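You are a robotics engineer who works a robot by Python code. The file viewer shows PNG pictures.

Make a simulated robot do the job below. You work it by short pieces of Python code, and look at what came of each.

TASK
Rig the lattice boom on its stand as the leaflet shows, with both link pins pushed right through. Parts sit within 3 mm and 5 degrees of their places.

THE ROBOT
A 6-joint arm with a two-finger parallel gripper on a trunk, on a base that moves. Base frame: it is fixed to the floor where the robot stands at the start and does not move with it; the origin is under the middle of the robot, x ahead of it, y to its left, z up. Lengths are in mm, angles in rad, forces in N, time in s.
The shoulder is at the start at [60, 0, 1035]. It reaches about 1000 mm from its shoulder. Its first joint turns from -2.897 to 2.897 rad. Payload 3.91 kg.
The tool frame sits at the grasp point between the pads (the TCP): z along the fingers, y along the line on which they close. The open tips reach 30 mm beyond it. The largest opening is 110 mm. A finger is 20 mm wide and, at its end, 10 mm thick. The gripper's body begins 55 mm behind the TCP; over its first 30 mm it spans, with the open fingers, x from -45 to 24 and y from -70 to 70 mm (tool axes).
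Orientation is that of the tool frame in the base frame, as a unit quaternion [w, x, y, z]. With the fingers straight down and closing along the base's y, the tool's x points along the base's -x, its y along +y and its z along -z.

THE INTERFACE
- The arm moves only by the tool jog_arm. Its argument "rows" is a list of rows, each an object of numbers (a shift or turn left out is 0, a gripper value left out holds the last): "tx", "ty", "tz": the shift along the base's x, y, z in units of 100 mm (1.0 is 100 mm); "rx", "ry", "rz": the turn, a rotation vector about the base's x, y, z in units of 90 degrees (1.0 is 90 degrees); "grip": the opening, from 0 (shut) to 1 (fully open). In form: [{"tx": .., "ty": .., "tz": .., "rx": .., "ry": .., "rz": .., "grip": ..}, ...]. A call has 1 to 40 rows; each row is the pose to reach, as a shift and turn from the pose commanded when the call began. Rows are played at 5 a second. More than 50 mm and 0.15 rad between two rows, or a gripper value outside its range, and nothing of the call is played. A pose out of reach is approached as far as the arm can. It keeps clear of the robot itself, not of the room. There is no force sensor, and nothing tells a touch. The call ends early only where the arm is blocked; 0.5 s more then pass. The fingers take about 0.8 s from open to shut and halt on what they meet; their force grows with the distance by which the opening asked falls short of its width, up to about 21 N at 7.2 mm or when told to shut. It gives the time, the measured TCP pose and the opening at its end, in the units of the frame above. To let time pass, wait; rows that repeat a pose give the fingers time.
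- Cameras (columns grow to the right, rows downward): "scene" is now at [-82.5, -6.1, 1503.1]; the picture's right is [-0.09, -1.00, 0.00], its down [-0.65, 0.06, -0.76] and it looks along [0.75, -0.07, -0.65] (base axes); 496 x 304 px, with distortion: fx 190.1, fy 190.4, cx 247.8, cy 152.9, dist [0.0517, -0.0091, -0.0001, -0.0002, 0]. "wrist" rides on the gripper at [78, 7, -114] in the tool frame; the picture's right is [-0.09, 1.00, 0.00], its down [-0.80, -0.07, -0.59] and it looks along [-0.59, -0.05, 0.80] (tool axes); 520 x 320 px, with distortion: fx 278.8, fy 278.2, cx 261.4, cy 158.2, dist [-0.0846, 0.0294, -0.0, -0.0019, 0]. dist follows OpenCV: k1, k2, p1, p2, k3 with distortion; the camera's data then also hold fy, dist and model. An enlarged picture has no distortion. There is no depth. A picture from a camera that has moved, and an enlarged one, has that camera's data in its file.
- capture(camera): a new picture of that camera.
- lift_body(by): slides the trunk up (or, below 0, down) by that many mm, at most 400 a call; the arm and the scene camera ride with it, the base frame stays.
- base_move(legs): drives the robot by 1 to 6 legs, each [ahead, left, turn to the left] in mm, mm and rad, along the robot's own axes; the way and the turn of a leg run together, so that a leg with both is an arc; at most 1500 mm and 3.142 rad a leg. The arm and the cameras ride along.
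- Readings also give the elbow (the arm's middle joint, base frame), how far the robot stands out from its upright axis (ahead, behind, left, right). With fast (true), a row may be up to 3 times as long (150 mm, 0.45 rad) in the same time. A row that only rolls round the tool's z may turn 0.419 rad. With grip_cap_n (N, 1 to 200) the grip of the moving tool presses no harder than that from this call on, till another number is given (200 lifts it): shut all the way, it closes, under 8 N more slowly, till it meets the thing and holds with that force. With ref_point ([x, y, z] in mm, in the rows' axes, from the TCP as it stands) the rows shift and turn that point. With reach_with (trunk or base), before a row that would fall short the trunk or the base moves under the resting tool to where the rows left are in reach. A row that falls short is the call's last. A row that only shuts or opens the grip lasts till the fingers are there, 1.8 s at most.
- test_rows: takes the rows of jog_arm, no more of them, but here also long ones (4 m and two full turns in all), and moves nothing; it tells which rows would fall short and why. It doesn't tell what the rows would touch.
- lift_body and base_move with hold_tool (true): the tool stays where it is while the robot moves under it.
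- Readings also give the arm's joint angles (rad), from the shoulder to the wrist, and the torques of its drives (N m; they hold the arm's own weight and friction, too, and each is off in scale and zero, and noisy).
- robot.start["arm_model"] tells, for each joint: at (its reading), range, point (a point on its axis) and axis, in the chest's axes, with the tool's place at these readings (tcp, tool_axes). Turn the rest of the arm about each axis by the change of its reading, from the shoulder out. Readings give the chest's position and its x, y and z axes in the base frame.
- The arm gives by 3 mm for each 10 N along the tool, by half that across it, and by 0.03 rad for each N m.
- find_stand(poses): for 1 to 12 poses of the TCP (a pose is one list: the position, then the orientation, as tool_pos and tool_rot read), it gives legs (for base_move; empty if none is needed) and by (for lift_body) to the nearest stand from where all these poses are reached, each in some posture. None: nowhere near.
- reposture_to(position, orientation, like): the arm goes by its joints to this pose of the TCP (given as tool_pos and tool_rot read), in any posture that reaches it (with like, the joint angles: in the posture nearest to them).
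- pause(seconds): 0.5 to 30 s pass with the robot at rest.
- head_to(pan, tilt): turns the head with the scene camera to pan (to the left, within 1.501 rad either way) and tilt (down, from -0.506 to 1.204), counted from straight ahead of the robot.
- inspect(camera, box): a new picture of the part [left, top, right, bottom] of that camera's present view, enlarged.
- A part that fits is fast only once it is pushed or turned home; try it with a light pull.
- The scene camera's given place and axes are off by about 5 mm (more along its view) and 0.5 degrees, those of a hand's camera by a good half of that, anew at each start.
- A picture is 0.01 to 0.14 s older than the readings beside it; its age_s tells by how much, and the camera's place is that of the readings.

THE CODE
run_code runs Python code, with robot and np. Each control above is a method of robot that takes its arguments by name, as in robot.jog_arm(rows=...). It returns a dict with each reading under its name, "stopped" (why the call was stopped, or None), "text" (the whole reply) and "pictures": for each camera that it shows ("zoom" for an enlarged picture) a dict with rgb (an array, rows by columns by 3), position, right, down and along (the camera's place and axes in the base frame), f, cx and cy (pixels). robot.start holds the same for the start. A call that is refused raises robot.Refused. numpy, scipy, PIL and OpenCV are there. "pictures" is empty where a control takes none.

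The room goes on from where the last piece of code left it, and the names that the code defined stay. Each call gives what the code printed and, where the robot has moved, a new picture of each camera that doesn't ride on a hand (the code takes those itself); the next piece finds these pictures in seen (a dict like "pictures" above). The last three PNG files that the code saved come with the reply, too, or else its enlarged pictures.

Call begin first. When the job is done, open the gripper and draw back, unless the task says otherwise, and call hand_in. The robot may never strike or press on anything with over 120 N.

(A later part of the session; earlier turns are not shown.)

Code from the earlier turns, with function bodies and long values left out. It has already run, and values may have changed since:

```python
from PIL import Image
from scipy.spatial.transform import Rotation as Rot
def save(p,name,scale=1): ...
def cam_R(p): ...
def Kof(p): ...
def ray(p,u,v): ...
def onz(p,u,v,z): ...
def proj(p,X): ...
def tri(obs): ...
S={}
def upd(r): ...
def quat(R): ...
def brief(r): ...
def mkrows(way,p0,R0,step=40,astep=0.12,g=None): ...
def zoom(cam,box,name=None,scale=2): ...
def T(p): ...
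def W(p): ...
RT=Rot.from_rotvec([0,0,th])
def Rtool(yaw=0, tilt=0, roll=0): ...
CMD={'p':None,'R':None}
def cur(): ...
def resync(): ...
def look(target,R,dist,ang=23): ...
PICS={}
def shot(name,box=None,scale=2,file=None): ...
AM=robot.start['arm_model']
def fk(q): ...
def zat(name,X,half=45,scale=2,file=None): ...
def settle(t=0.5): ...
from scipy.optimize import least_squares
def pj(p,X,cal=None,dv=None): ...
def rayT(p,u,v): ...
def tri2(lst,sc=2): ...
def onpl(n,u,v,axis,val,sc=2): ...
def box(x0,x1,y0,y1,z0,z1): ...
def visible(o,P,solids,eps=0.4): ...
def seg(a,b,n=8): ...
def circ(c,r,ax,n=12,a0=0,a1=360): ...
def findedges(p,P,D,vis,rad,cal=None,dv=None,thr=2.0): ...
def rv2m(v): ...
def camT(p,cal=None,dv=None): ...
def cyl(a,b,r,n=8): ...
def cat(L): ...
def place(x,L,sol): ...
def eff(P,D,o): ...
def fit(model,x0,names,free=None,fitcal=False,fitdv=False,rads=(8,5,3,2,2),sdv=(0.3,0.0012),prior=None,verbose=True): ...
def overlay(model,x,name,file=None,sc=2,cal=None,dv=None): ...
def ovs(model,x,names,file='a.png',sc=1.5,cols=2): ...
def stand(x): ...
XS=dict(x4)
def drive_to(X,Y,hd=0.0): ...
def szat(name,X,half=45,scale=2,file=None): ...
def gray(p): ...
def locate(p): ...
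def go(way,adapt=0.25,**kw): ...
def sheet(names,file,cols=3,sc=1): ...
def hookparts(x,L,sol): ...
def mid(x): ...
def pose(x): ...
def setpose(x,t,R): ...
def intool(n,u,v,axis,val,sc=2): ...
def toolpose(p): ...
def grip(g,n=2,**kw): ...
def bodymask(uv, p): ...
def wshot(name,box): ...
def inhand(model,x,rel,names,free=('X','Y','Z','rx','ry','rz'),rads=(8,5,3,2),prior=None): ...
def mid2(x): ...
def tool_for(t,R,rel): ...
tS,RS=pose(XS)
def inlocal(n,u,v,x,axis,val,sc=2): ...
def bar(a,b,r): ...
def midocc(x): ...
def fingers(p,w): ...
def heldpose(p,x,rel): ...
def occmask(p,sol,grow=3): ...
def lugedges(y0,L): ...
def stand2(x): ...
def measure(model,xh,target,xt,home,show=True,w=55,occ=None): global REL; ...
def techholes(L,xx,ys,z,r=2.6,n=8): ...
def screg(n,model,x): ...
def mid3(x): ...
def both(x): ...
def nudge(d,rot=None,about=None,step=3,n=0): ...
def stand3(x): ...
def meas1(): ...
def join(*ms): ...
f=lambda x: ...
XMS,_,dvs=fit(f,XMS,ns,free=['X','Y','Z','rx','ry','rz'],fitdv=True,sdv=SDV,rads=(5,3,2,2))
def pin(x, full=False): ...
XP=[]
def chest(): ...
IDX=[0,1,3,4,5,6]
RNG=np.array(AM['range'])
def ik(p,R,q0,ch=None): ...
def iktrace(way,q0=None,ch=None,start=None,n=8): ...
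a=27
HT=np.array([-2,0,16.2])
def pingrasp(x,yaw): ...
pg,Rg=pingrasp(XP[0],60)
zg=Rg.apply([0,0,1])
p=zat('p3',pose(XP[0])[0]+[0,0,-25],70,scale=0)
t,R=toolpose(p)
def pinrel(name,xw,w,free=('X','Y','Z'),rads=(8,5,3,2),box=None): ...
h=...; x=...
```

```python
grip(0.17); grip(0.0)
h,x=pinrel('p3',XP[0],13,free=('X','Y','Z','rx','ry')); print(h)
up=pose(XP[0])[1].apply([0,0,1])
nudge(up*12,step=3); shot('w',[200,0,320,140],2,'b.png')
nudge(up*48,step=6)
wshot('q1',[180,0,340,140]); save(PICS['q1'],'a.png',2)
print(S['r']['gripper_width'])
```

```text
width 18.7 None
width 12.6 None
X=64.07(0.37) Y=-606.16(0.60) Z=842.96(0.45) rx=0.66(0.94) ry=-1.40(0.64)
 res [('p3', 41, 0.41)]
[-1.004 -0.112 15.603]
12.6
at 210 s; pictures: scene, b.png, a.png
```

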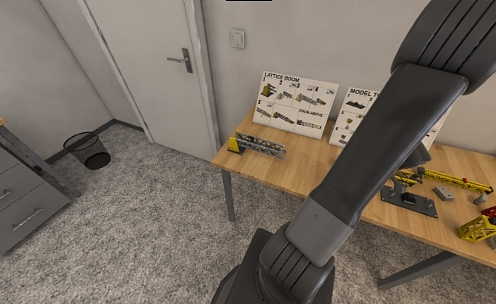

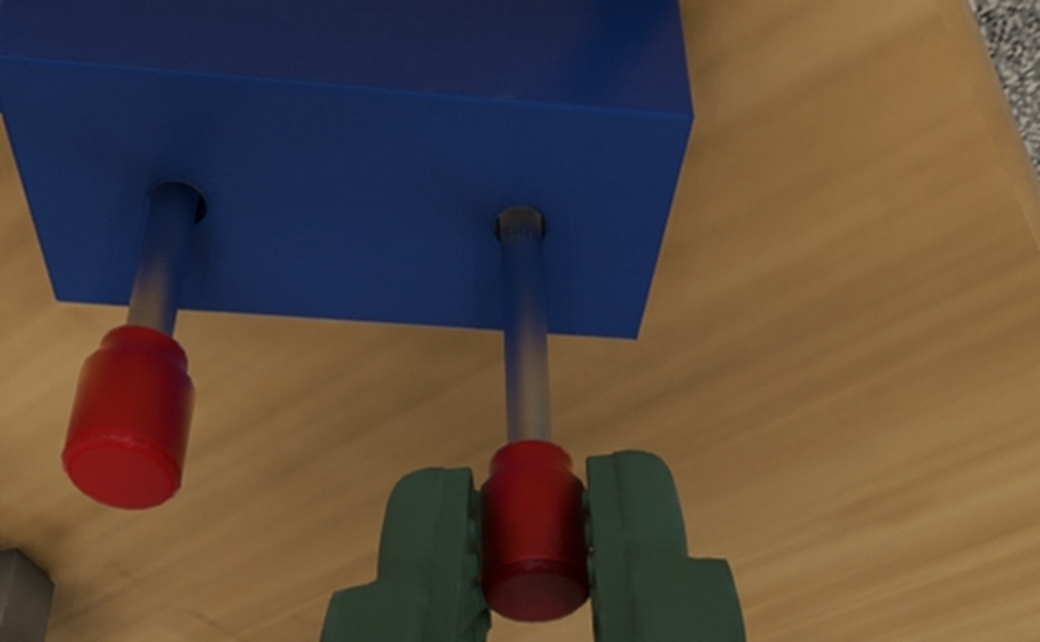

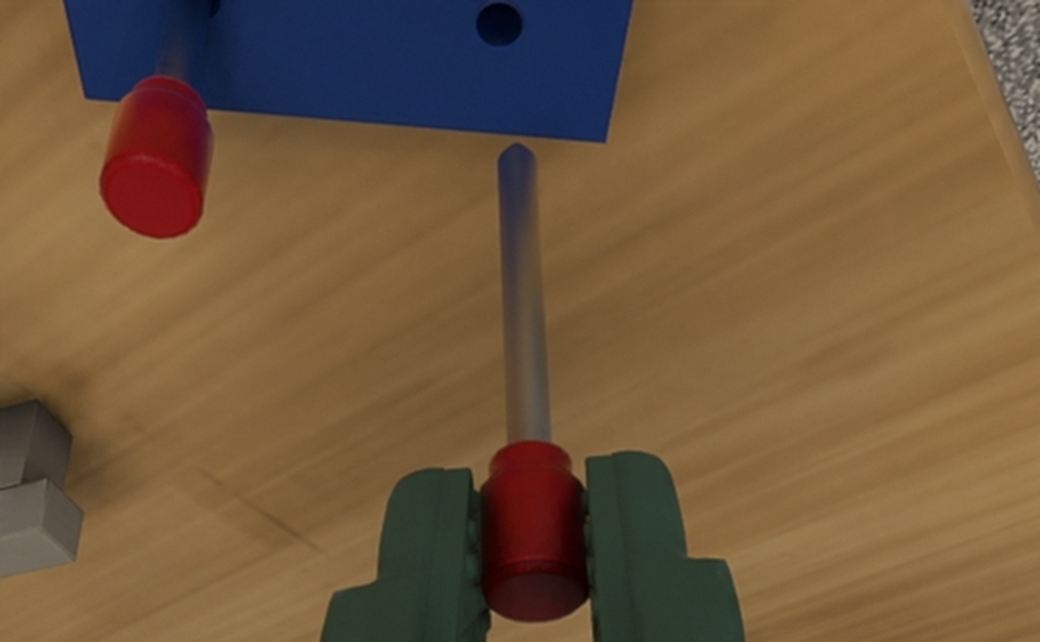

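```python
def pin(x):
    Lp,tl=x['Lp'],x['tl']
    L=[cyl([0,0,-1.5],[0,0,-x['hl']+1],x['r'],8),circ([0,0,0],x['rt'],2,14),cyl([0,0,-x['nl']-1],[0,0,-Lp+tl+3],x['rs'],24),circ([0,0,-x['nl']],x['rn'],2,14),circ([0,0,-Lp],x['rq'],2,10)]
    for fr in (0.3,0.55,0.8):
        zz=-Lp+tl*fr; L.append(cyl([0,0,zz+.2],[0,0,zz-.2],x['rq']+(x['rs']-x['rq'])*fr,1))
    an=np.radians(np.arange(0,360,30)); ring=lambda r,z:np.c_[r*np.cos(an),r*np.sin(an),np.full(12,z)]
    sol=[np.r_[ring(x['rt'],0),ring(x['r'],-1),ring(x['r'],-x['hl'])],np.r_[ring(x['rn'],-x['hl']),ring(x['rn'],-x['nl'])],np.r_[ring(x['rs'],-20),ring(x['rs'],-Lp+tl),ring(x['rq']+.3,-Lp)]]
    return place(x,L,sol)
for x in XP: x.update(Lp=82,tl=5,rq=1.2)
RPT=Rtool(0,a).inv()   # pin frame in the tool frame
print(RPT.apply([0,0,-1]))
PREL=(np.array([-1.6,-0.1,16.0]),RPT)
go([([64,-600,960],Rtool(60,a)),([40,-450,980],Rtool(100,10)),([40,-200,1020],Rtool(120,-27))])
robot.head_to(pan=0.5,tilt=0.7)
t,R=cur(); szat('sp',t+R.apply([10,0,40]),36,file='a.png',scale=2)
wshot('q2',[210,0,320,120]); save(PICS['q2'],'b.png',2)
```

```text
[0.454 0.    0.891]
at [  41.2 -200.2 1021.9] err [ 1.2 -0.2  1.9] [ 0.24  0.01 -0.21] w 12.6 stop None q [-0.935, 0.602, 0.0, 1.541, -0.464, 1.218, -0.977]
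at 215 s; pictures: scene, a.png, b.png
```

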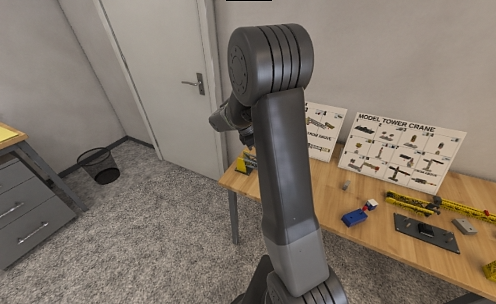

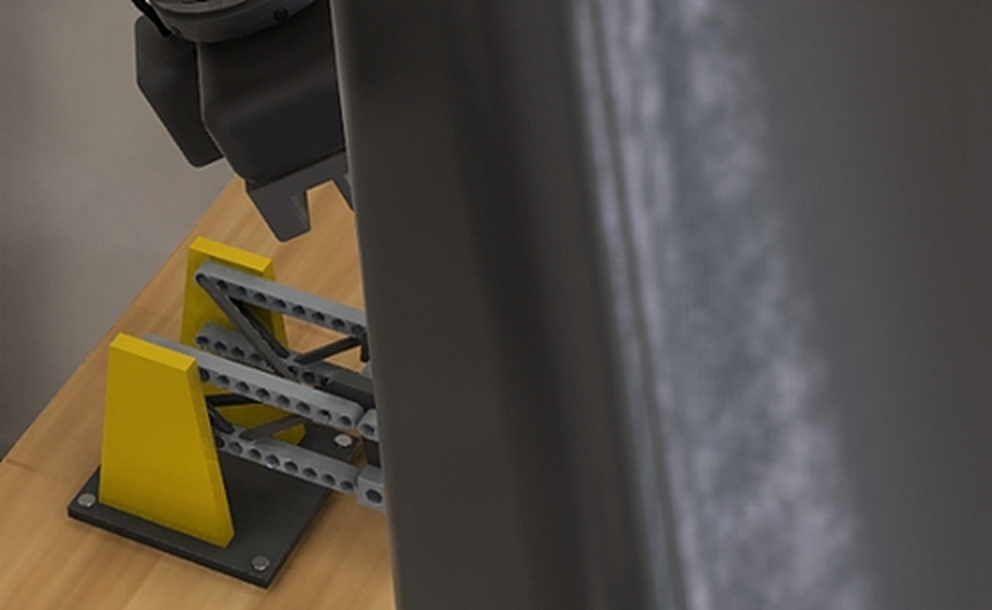

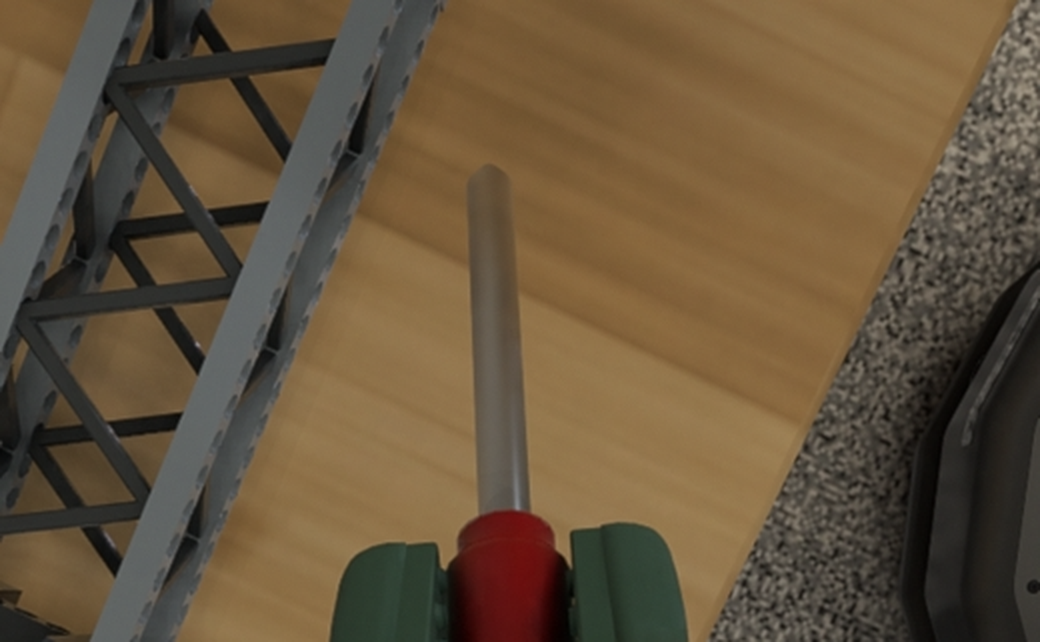

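```python
go([([125,-150,1000],Rtool(110,27))])
t,R=cur(); szat('sp',t+[10,20,-100],45,file='a.png',scale=2)
wshot('q3',[150,0,370,135]); save(PICS['q3'],'b.png',2)
```

```text
at [ 126.5 -149.9  999.3] err [ 1.5  0.1 -0.7] [-0.25 -0.18 -0.13] w 12.6 stop None q [-0.564, 0.742, 0.0, 1.187, 0.501, 1.168, -1.58]
at 217 s; pictures: scene, a.png, b.png
```

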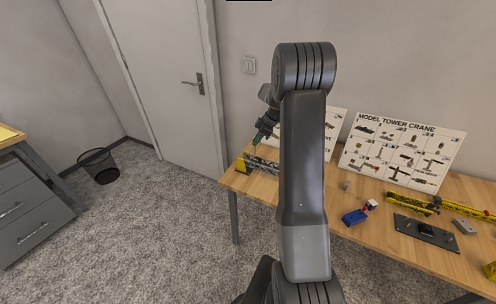

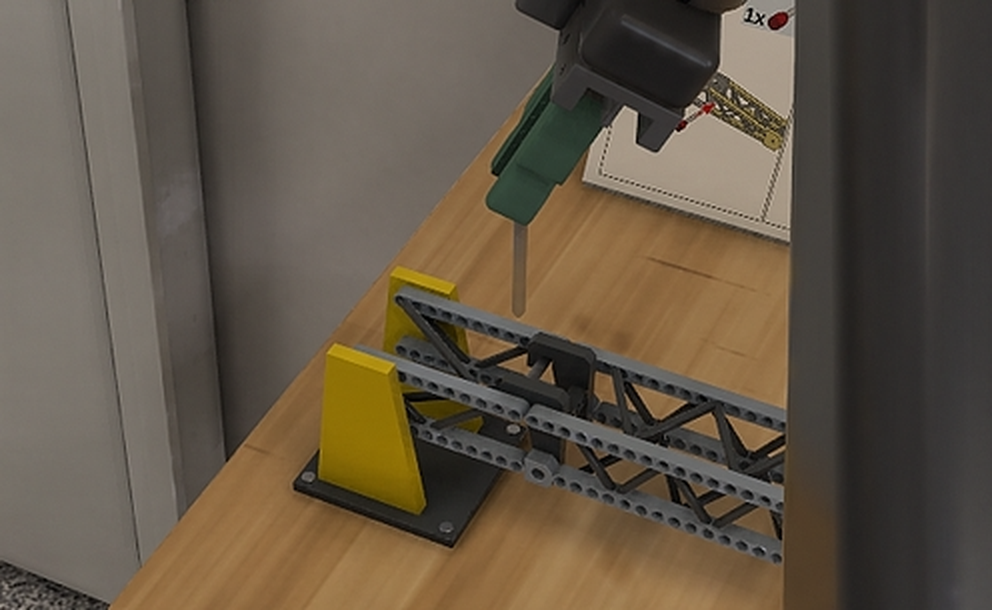

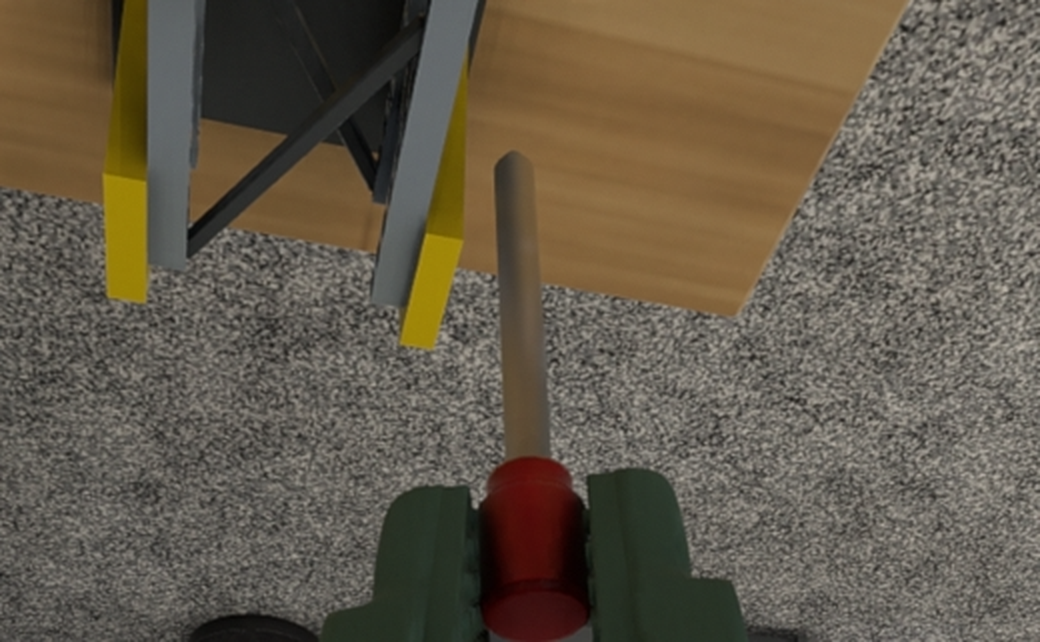

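```python
def boom(x=None): return join(stand3(XS),mid3(XMS))
def wreg(n,model,rads=(7,5,3,2),sdv=(0.7,0.002)):
    PICS[n].pop('dv',None)
    _,_,dv=fit(model,{},[n],free=[],fitdv=True,sdv=sdv,rads=rads,verbose=True); PICS[n]['dv']=dv[0]; return dv[0]
def truetool(p):
    t,R=toolpose(p); dv=p.get('dv')
    if dv is None: return t,R
    Q=Rot.from_rotvec(dv[3:]); return p['_tp']+Q.apply(t-p['_tp'])+dv[:3],Q*R
p=PICS['q3']; p['mask']=occmask(p,fingers(p,13)+pin(heldpose(p,XP[0],PREL))[2])
print(wreg('q3',lambda x:stand2(XS)))
def screg(n,model,x,rads=(6,4,3,2,1.5)):
    PICS[n].pop('dv',None)
    _,_,dv=fit(model,x,[n],free=[],fitdv=True,sdv=(3,0.004),rads=rads,verbose=False); PICS[n]['dv']=dv[0]; return dv[0]
print(screg('sp',boom,{}))
t,R=truetool(p); x0=setpose(XP[0],t+R.apply(PREL[0]),R*PREL[1])
p['mask']=occmask(p,fingers(p,14),1); PICS['sp']['mask']=lambda uv: uv[:,1]>116
x,_,_=fit(pin,x0,['q3','sp'],free=['X','Y','Z','rx','ry','Lp','tl','rq'],rads=(6,4,3,2,1.5),prior=dict(X=.4,Y=.4,Z=.4,rx=.3,ry=.3,rq=1,tl=.3))
def relpin(x,p):
    t,R=truetool(p); a_,b_=pose(x); rel=(R.inv().apply(a_-t),R.inv()*b_); u=rel[1].apply([0,0,-1])
    print('head',rel[0].round(2),'angle',np.degrees([np.arctan2(u[0],u[2]),np.arcsin(u[1])]).round(2),'tip',(rel[0]+u*x['Lp']).round(2)); return rel
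rel=relpin(x,p)
a1=overlay(lambda x:join(pin(x),stand2(XS)),x,'q3',sc=2); a2=overlay(lambda x:join(pin(x),boom()),x,'sp',sc=4)[300:1000,500:1540]
Image.fromarray(np.vstack([a1,a2])).save('a.png')
```

```text
res [('q3', 79, 0.16)]
 dv [0.41]
[-0.403  0.386 -0.407  0.     0.     0.001]
[-1.984  0.496  0.971  0.    -0.001 -0.002]
X=124.49(0.20) Y=-142.68(0.51) Z=985.96(0.43) rx=0.10(0.14) ry=-0.04(0.54) Lp=78.46(0.81) tl=5.00(3.33) rq=2.78(0.18)
 res [('q3', 66, 0.29), ('sp', 50, 0.2)]
head [-1.71 -0.16 15.34] angle [26.68  0.08] tip [33.52 -0.05 85.44]
at 217 s; pictures: a.png
```

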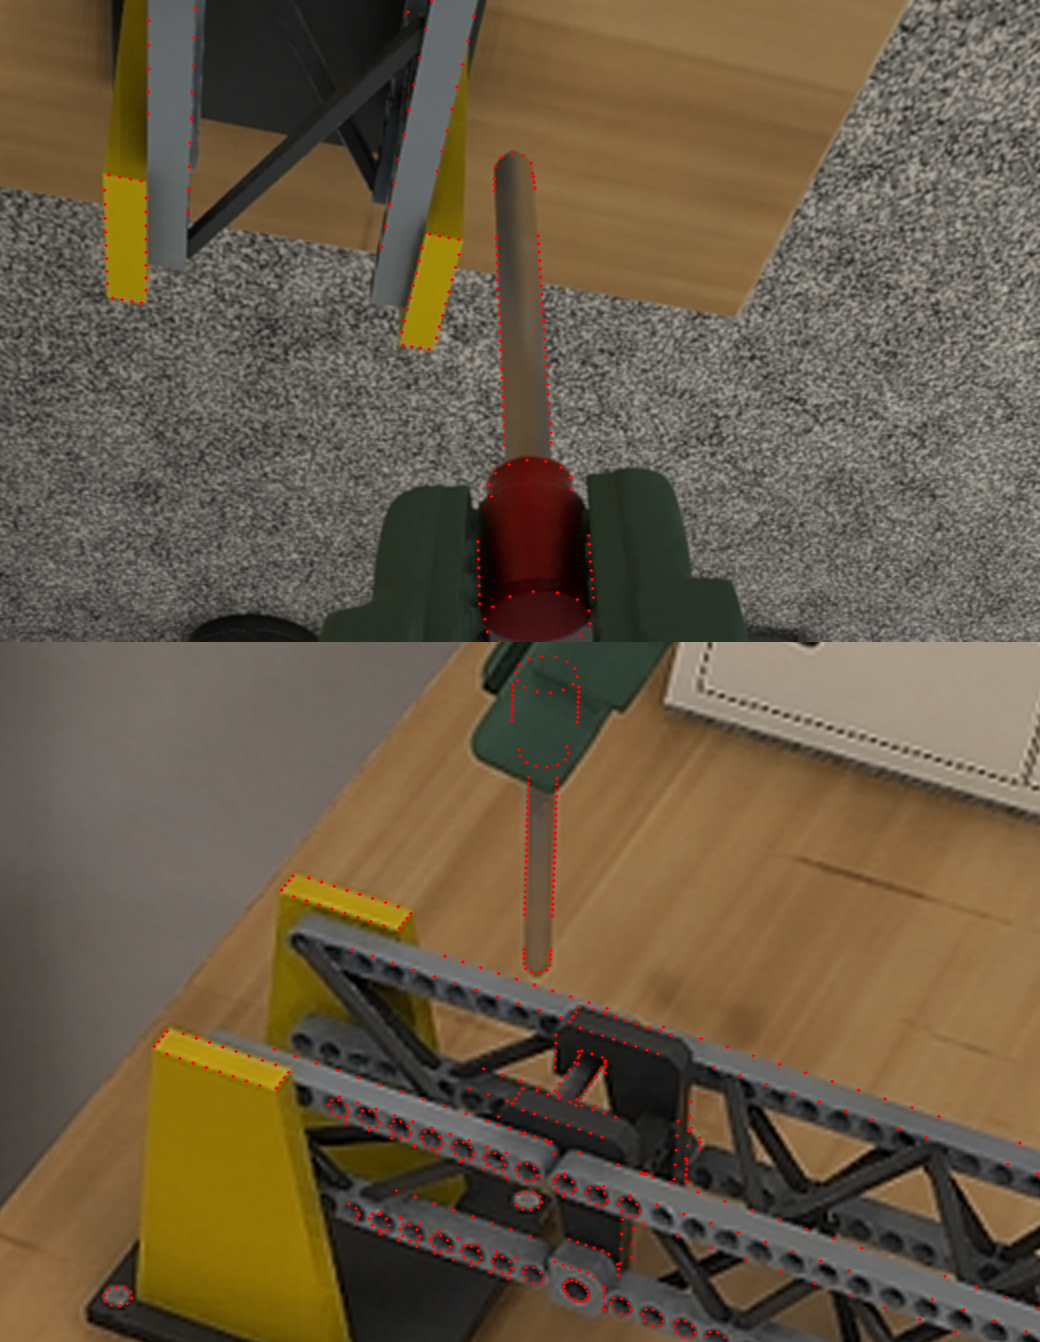

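```python
XPm=dict(XP[0]); XPm.update(Lp=81.2,tl=4.5,rq=1.2)
PREL=(np.array([-1.7,-0.15,15.7]),Rtool(0,26.8).inv())
HOLE1=tS+RS.apply([-28.1,-16,-32]); AX1=RS
def pinpose_at(hole,RA,depth,lat=(0,0)):
    Rp=RA*Rtool(180,-63)*Rtool(0,27).inv()   # pin frame, -z along the hole
    u=Rp.apply([0,0,-1]); tip=hole+RA.apply([depth,lat[0],lat[1]]); return tip-u*XPm['Lp'],Rp
tg=tool_for(*pinpose_at(HOLE1,AX1,-12),PREL); print(tg[0],pinpose_at(HOLE1,AX1,-12)[1].apply([0,0,-1]))
way=[([50,-155,1000],Rtool(140,0)),([20,-155,960],Rtool(180,-25)),(tg[0]+[-20,0,50],tg[1])]
iktrace(way+[tg])
go(way,astep=0.1)
go([tg],step=12)
wshot('i1',[190,0,330,130]); save(PICS['i1'],'a.png',2)
szat('sc',HOLE1+[-20,0,0],38,file='b.png',scale=2.5);
```

```text
[  18.621 -155.174  820.713] [ 1.     0.001 -0.   ]
[  50. -155. 1000.] [-0.82  0.63  1.41 -0.    1.1  -1.65] err 0.000 maxstep 0.06 min|j6| 1.10 
[  20. -155.  960.] [-0.98  0.58  1.84 -0.69  0.57 -1.63] err 0.000 maxstep 0.14 min|j6| 0.57 
[  -1. -155.  871.] [-1.01  0.96  2.1  -2.13  1.06 -0.08] err 0.000 maxstep 0.32 min|j6| 0.49 
[  19. -155.  821.] [-0.95  1.11  2.02 -2.22  1.1  -0.01] err 0.000 maxstep 0.02 min|j6| 1.06 
at [  -1.8 -155.8  869.2] err [-0.4 -0.6 -1.5] [ 0.04 -0.18 -0.04] w 12.5 stop None q [-1.007, 0.967, 0.0, 2.101, -2.135, 1.065, -0.068]
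at [  17.5 -156.3  821.7] err [-1.2 -1.1  1. ] [ 0.01 -0.19 -0.18] w 12.5 stop None q [-0.955, 1.103, 0.0, 2.028, -2.215, 1.098, -0.007]
at 225 s; pictures: scene, a.png, b.png
```

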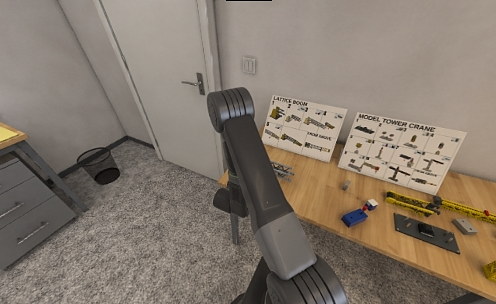

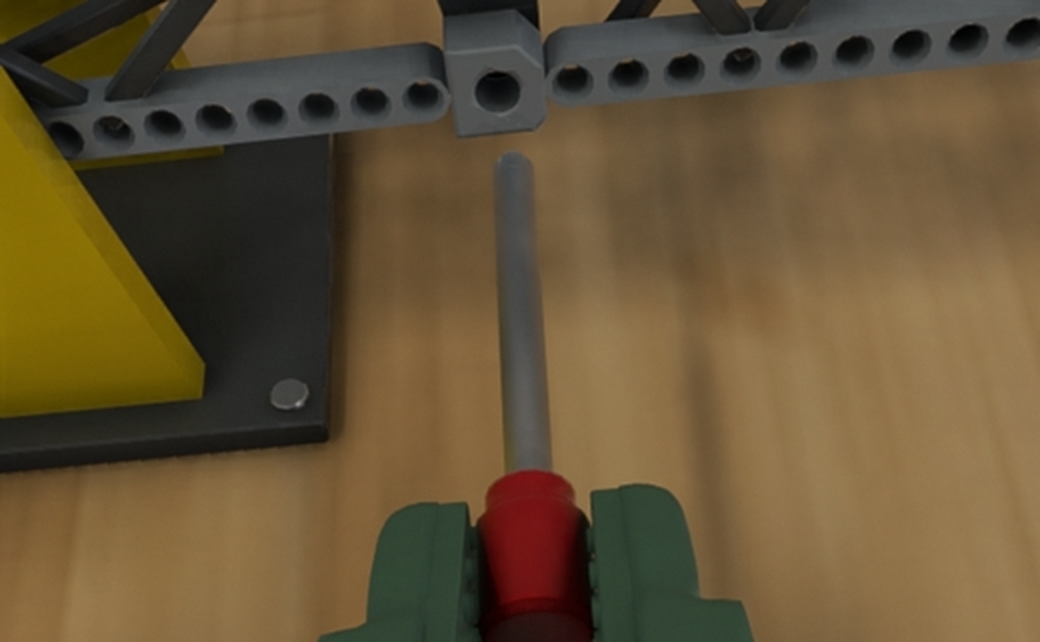

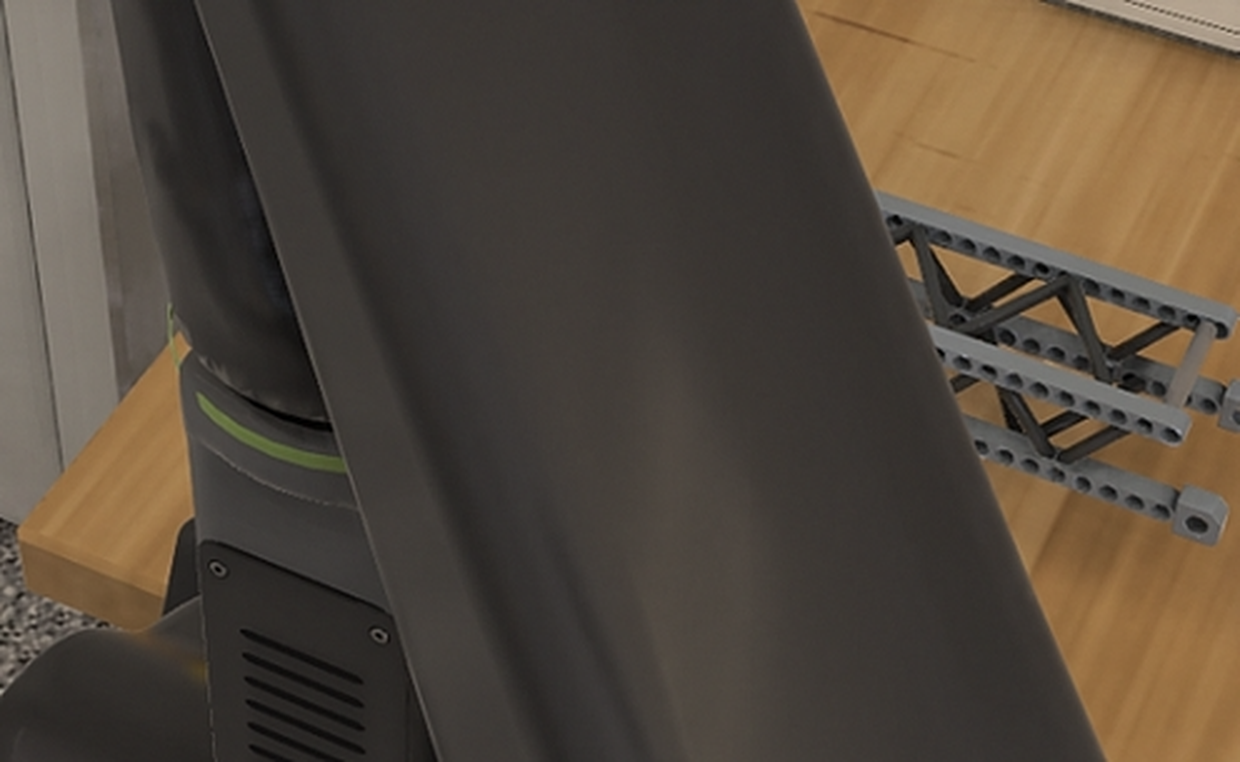

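```python
def samecam(n0,n1):
    for k in ('position','right','down','along','tp'): PICS[n1][k]=PICS[n0][k]
    for k in ('_R','_o','_tp'): PICS[n1].pop(k,None)
def regmulti(ns,model,x,free,rads=(7,5,3,2,1.5),prior=None):
    # the model (as one rigid body) is moved instead of the camera
    def m(x):
        P,D,sol=model(x); R=Rot.from_rotvec(np.radians([x['a'],x['b'],x['c']])); c=x['_c']; f=lambda V:c+R.apply(V-c)+[x['dx'],x['dy'],x['dz']]
        return f(P),np.c_[R.apply(D[:,:3]),D[:,3]],[f(s) for s in sol]
    pr=dict(dx=.3,dy=.3,dz=.3,a=2,b=2,c=2); pr.update(prior or {})
    x1,_,_=fit(m,x,ns,free=['dx','dy','dz','a','b','c']+free,rads=rads,prior=pr); return x1,m
def boomA(x):
    L=[];techholes(L,-27.95,np.arange(0,60,8)+x['o1'],-32,x['tr'],12); L+=[seg([-27.95,-4,-35.7],[-27.95,50,-35.7],10)]
    L2=[];techholes(L2,-27.95,-np.arange(0,110,8)+x['o2'],-32,x['tr'],12)
    return join(stand2(XS),mid2(XMS),place(XS,L,[]),place(XMS,L2,[]))
BX=dict(o1=-5,o2=-27.1,tr=2.6)
def pinmeas(model,hole,RA,bx,free=(),show=True):
    wshot('i1',[140,0,380,148]); wshot('i2',[210,0,310,62]); samecam('i1','i2')
    p=PICS['i1']; xp=heldpose(p,XPm,PREL)
    for n in ('i1','i2'): PICS[n]['mask']=occmask(PICS[n],fingers(p,13)+pin(xp)[2],3)
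    x0=dict(bx); x0.update(dx=0,dy=0,dz=0,a=0,b=0,c=0,_c=hole)
    x1,m=regmulti(['i1','i2'],model,x0,list(free))
    Rr=Rot.from_rotvec(np.radians([x1['a'],x1['b'],x1['c']]))*RA; h=hole+[x1['dx'],x1['dy'],x1['dz']]
    t,R=pose(xp); u=Rr.inv().apply(R.apply([0,0,-1])); hd=Rr.inv().apply(t-h); tip=hd+u*XPm['Lp']
    print('TIP',tip.round(2),'HEAD',hd.round(2),'dir deg (y,z)',np.degrees(u[1:]).round(2),'tq',S['r']['joint torques'])
    if show:
        f=lambda x:join(m(x),pin(xp)); Image.fromarray(np.vstack([overlay(f,x1,'i1'),overlay(f,x1,'i2')])).save('a.png')
    return tip,hd,u,x1
tip,hd,u,x1=pinmeas(boomA,HOLE1,AX1,BX,['o1','o2','tr'])
```

```text
dx=-0.50(0.31) dy=0.79(0.04) dz=2.37(0.22) a=-0.23(0.13) b=-0.11(0.30) c=-0.29(0.18) o1=-5.73(0.08) o2=-27.04(0.07) tr=2.91(0.02)
 res [('i1', 240, 0.36), ('i2', 120, 0.39)]
TIP [-12.76  -1.64  -0.96] HEAD [-93.96  -1.83  -1.01] dir deg (y,z) [0.13 0.04] tq [-1.12, -20.05, -0.7, 0.19, -0.04, 1.14, -0.08]
at 225 s; pictures: a.png
```

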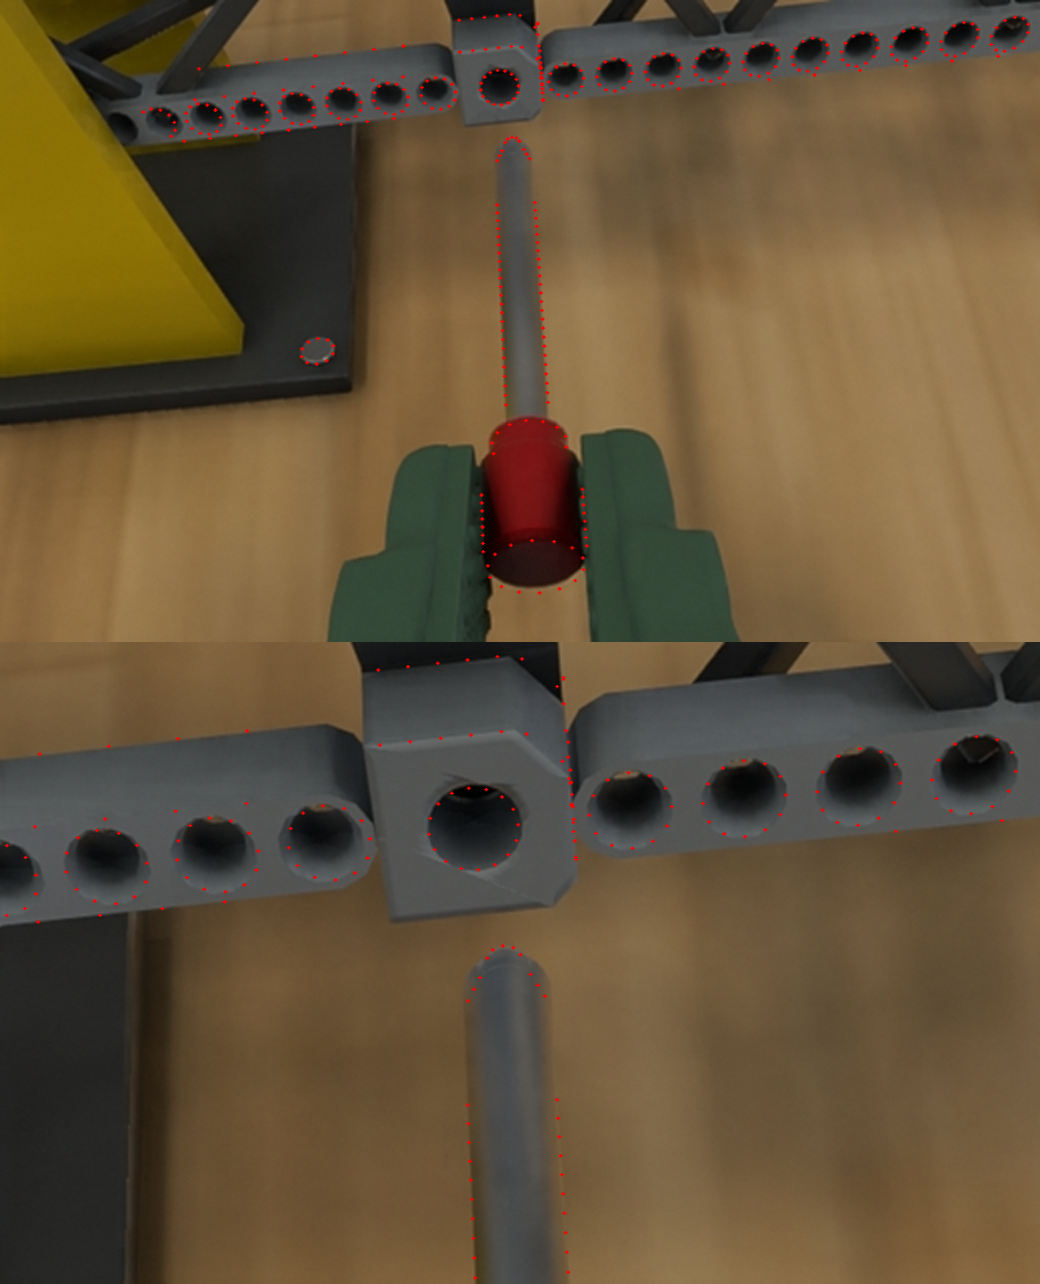

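```python
BX=dict(o1=x1['o1'],o2=x1['o2'],tr=x1['tr'])
for d in ([2,1.5,0.3],[2,0,0],[2,0,0],[2,0,0]):
    nudge(d); tip,hd,u,x1=pinmeas(boomA,HOLE1,AX1,BX); print('   tool read - cmd',(cur()[0]-T(CMD['p'])).round(1))
```

```text
dx=-0.25(0.17) dy=0.12(0.03) dz=2.13(0.12) a=-0.22(0.12) b=-0.02(0.28) c=-0.40(0.17)
 res [('i1', 240, 0.31), ('i2', 127, 0.53)]
TIP [-9.83  0.02  0.2 ] HEAD [-91.03  -0.3    0.17] dir deg (y,z) [0.23 0.02] tq [-1.49, -19.55, -0.46, -0.03, -0.04, 1.17, -0.12]
   tool read - cmd [-0.6  0.3  0.6]
dx=-1.47(0.16) dy=0.57(0.03) dz=0.00(0.12) a=-0.24(0.12) b=0.05(0.28) c=-0.44(0.16)
 res [('i1', 243, 0.32), ('i2', 119, 0.44)]
TIP [-8.04  0.41 -0.55] HEAD [-89.24   0.09  -0.59] dir deg (y,z) [0.23 0.03] tq [-1.55, -20.45, -0.68, 0.18, 0.03, 1.12, -0.08]
   tool read - cmd [-0.4  0.2  0.3]
dx=-0.53(0.16) dy=-0.36(0.03) dz=1.45(0.12) a=-0.25(0.12) b=-0.01(0.28) c=-0.26(0.16)
 res [('i1', 234, 0.32), ('i2', 121, 0.37)]
TIP [-6.54 -0.56 -0.35] HEAD [-87.74  -0.78  -0.43] dir deg (y,z) [0.16 0.06] tq [-0.91, -19.96, -0.28, -0.35, 0.02, 1.19, -0.07]
   tool read - cmd [ 0.4 -1.5  0.9]
dx=-0.72(0.16) dy=-0.39(0.03) dz=2.21(0.12) a=-0.26(0.12) b=-0.04(0.28) c=-0.32(0.16)
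 res [('i1', 231, 0.36), ('i2', 119, 0.38)]
TIP [-3.62 -0.96 -0.47] HEAD [-84.82  -1.22  -0.57] dir deg (y,z) [0.18 0.07] tq [-0.78, -19.37, -0.52, -0.15, 0.03, 1.1, -0.11]
   tool read - cmd [-0.9 -0.9  0.4]
at 229 s; pictures: scene, a.png
```

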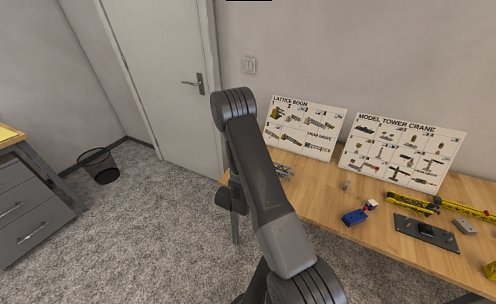

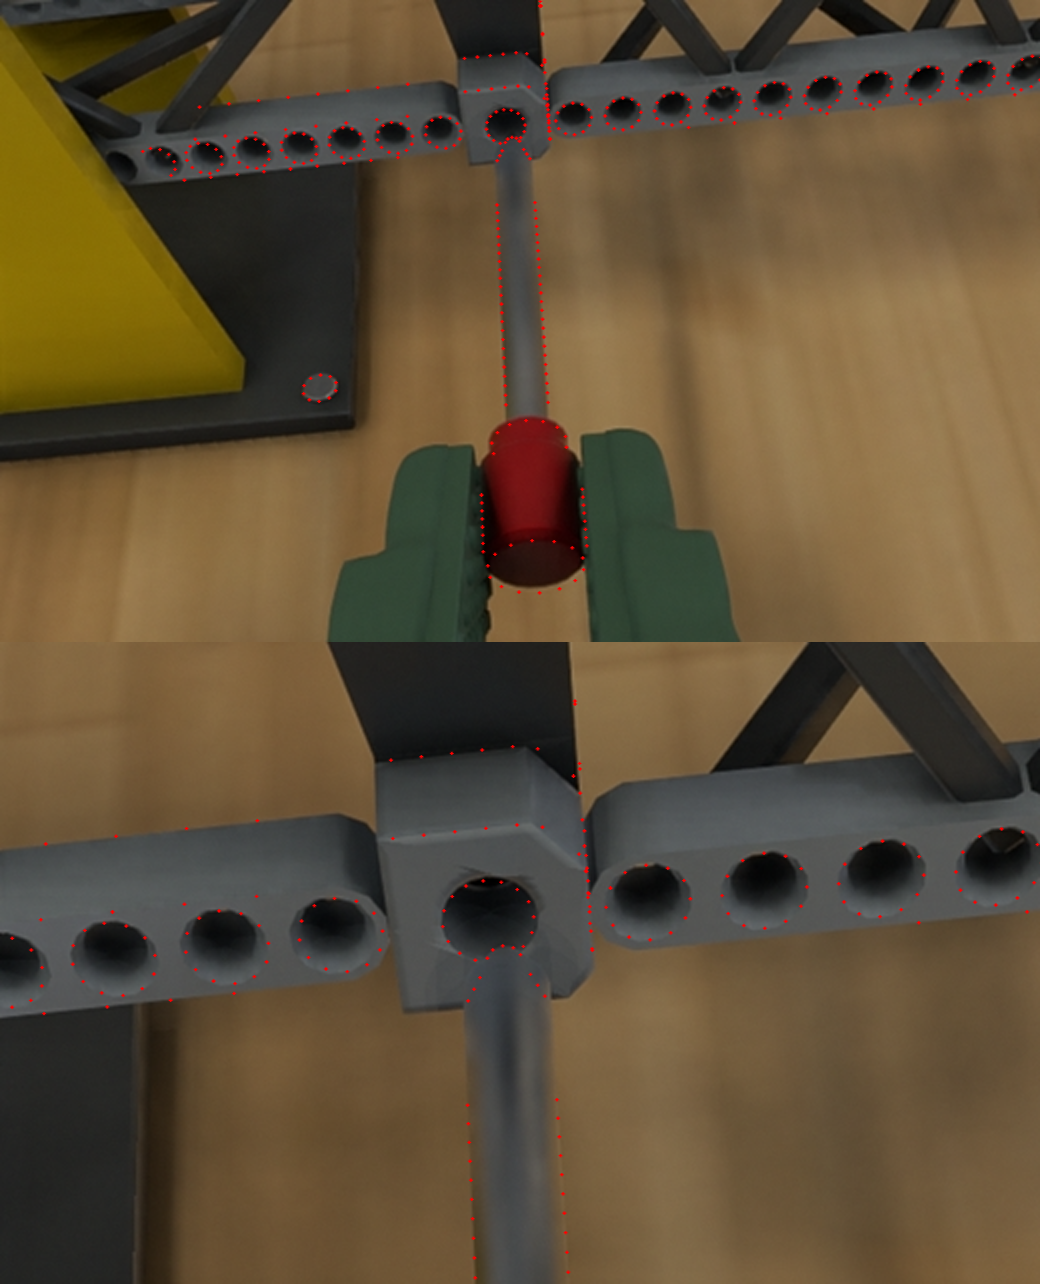

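```python
nudge([2,0.4,0]); tip,hd,u,x1=pinmeas(boomA,HOLE1,AX1,BX); ims=[PICS['i2']['rgb'][:320]]
for k in range(3):
    nudge([3,0,0],step=1.5); tip,hd,u,x1=pinmeas(boomA,HOLE1,AX1,BX); ims.append(PICS['i2']['rgb'][:320])
Image.fromarray(np.vstack([np.hstack(ims[:2]),np.hstack(ims[2:])])).save('b.png')
```

```text
dx=0.13(0.16) dy=0.91(0.03) dz=2.20(0.12) a=-0.20(0.11) b=0.05(0.28) c=-0.26(0.14)
 res [('i1', 231, 0.35), ('i2', 117, 0.37)]
TIP [-1.82 -0.54 -0.22] HEAD [-83.01  -0.74  -0.48] dir deg (y,z) [0.14 0.19] tq [-0.91, -19.57, -0.33, -0.16, 0.04, 1.21, -0.09]
dx=-0.09(0.16) dy=-0.42(0.03) dz=0.57(0.13) a=-0.40(0.09) b=0.25(0.27) c=-0.61(0.11)
 res [('i1', 225, 0.33), ('i2', 112, 0.4)]
TIP [0.25 1.4  0.35] HEAD [-80.95   0.84  -0.16] dir deg (y,z) [0.39 0.36] tq [-1.17, -19.98, -0.68, -0.31, 0.0, 1.14, -0.07]
dx=-0.52(0.16) dy=0.11(0.03) dz=1.07(0.13) a=-0.50(0.10) b=0.26(0.28) c=-0.60(0.12)
 res [('i1', 222, 0.33), ('i2', 121, 0.46)]
TIP [2.84 1.64 0.01] HEAD [-78.36   1.06  -0.44] dir deg (y,z) [0.41 0.32] tq [-1.63, -20.05, -0.69, -0.44, -0.06, 1.17, -0.14]
dx=-0.27(0.16) dy=-0.54(0.03) dz=0.92(0.13) a=-0.51(0.08) b=0.22(0.27) c=-0.59(0.09)
 res [('i1', 224, 0.34), ('i2', 121, 0.41)]
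TIP [ 6.29  0.3  -0.71] HEAD [-74.91   0.08  -0.96] dir deg (y,z) [0.15 0.18] tq [-1.52, -20.16, -0.86, -0.74, -0.33, 1.4, -0.17]
at 235 s; pictures: scene, a.png, b.png
```

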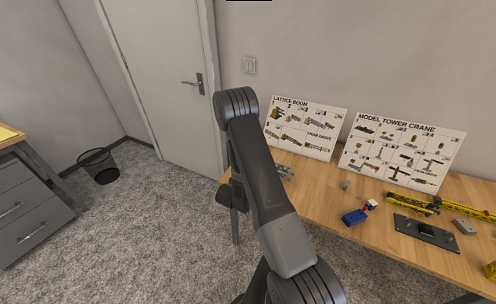

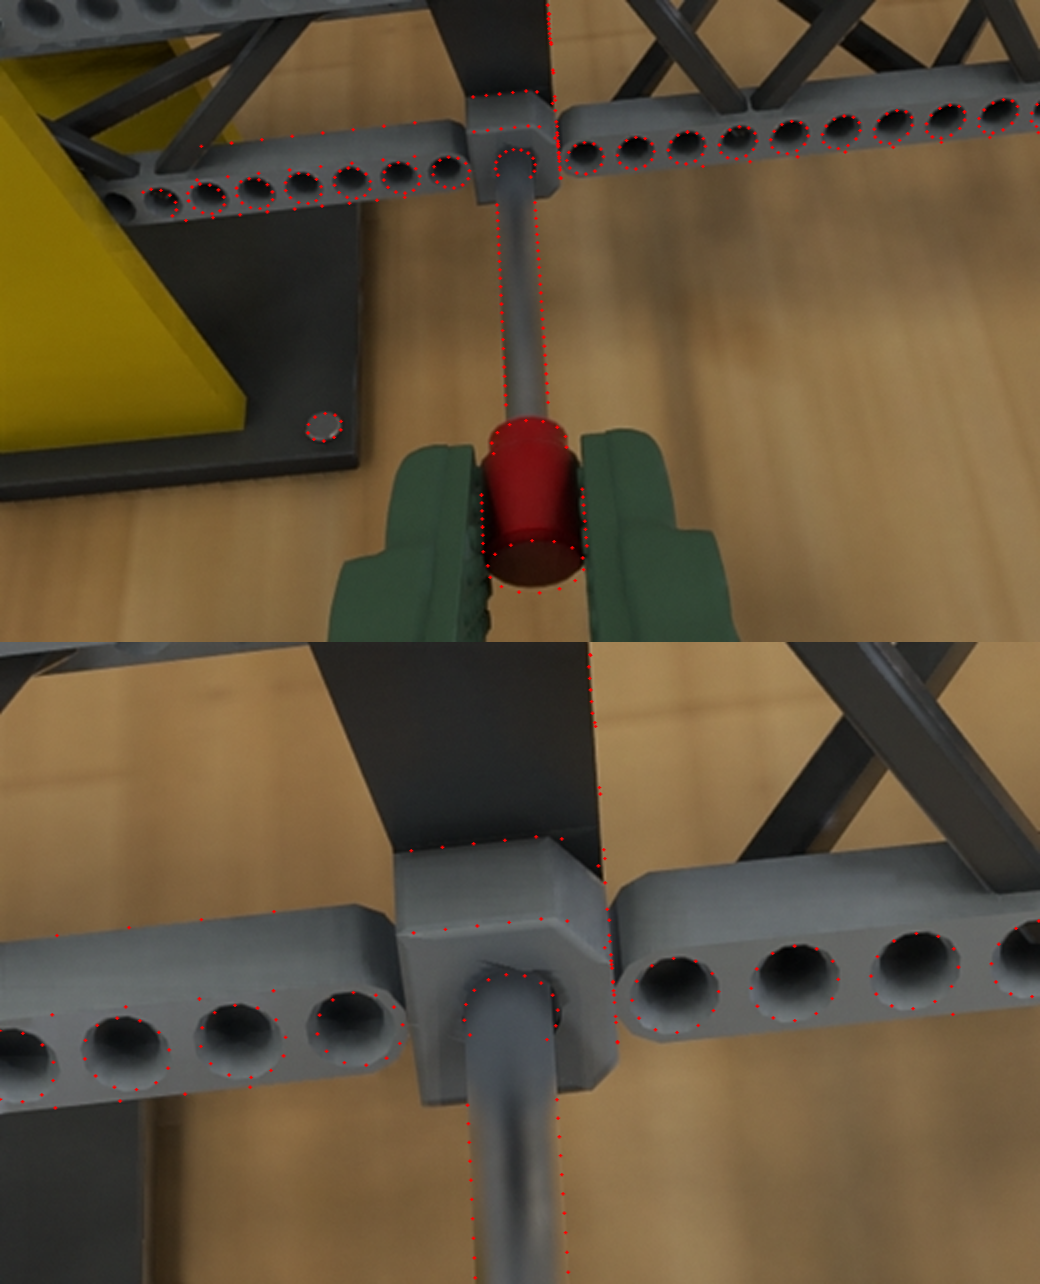

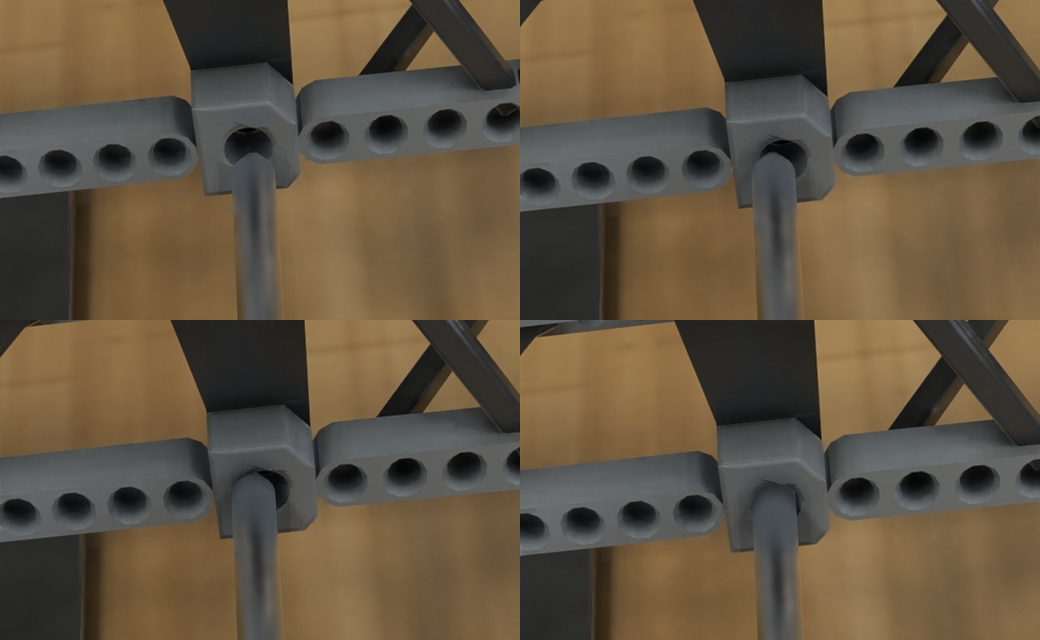

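```python
def headrow():
    p=PICS['i1']; im=p['rgb'].astype(int); m=(im[...,0]>1.9*im[...,1])&(im[...,0]>1.9*im[...,2])&(im[...,0]>45); m[:, :200]=0; m[:,320:]=0
    ys,xs_=np.nonzero(m); return int(np.percentile(ys,0.3)),round(float(xs_.mean()),1),round(float(ys.mean()),1)
print(headrow())
for d in ([4,-0.5,0],[5,0,0],[8,0,0]):
    nudge(d,step=1.5); tip,hd,u,x1=pinmeas(boomA,HOLE1,AX1,BX); print(headrow(),'cmd',T(CMD['p']).round(1),'read',cur()[0].round(1))
```

```text
(208, 264.0, 240.3)
dx=-0.60(0.15) dy=0.87(0.03) dz=0.97(0.13) a=-0.43(0.07) b=0.04(0.25) c=-0.42(0.08)
 res [('i1', 225, 0.32), ('i2', 119, 0.43)]
TIP [11.2   0.64 -0.96] HEAD [-70.    -0.02  -0.72] dir deg (y,z) [ 0.47 -0.17] tq [-1.4, -20.99, -0.66, -0.7, -0.29, 1.3, -0.17]
(209, 265.4, 247.3) cmd [  41.3 -154.   821.3] read [  40.6 -154.8  821.8]
dx=-1.32(0.15) dy=0.30(0.02) dz=1.77(0.12) a=-0.33(0.08) b=-0.19(0.10) c=-0.41(0.09)
 res [('i1', 236, 0.29), ('i2', 113, 0.52)]
TIP [16.55  0.67 -1.07] HEAD [-64.65   0.11  -0.53] dir deg (y,z) [ 0.4  -0.38] tq [-2.02, -20.34, -0.3, -1.1, -0.32, 1.31, -0.1]
(209, 265.3, 246.1) cmd [  46.3 -154.   821.3] read [  46.2 -154.5  821.5]
dx=-0.25(0.13) dy=-1.19(0.02) dz=1.98(0.11) a=-0.39(0.06) b=-0.20(0.07) c=-0.36(0.07)
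 res [('i1', 248, 0.37), ('i2', 117, 0.42)]
TIP [24.47  0.76 -0.81] HEAD [-56.72   0.08  -0.36] dir deg (y,z) [ 0.48 -0.32] tq [-1.35, -19.97, -0.89, -0.15, -0.12, 1.29, -0.09]
(208, 264.4, 242.2) cmd [  54.3 -154.   821.3] read [  54.9 -154.8  820. ]
at 240 s; pictures: scene, a.png
```

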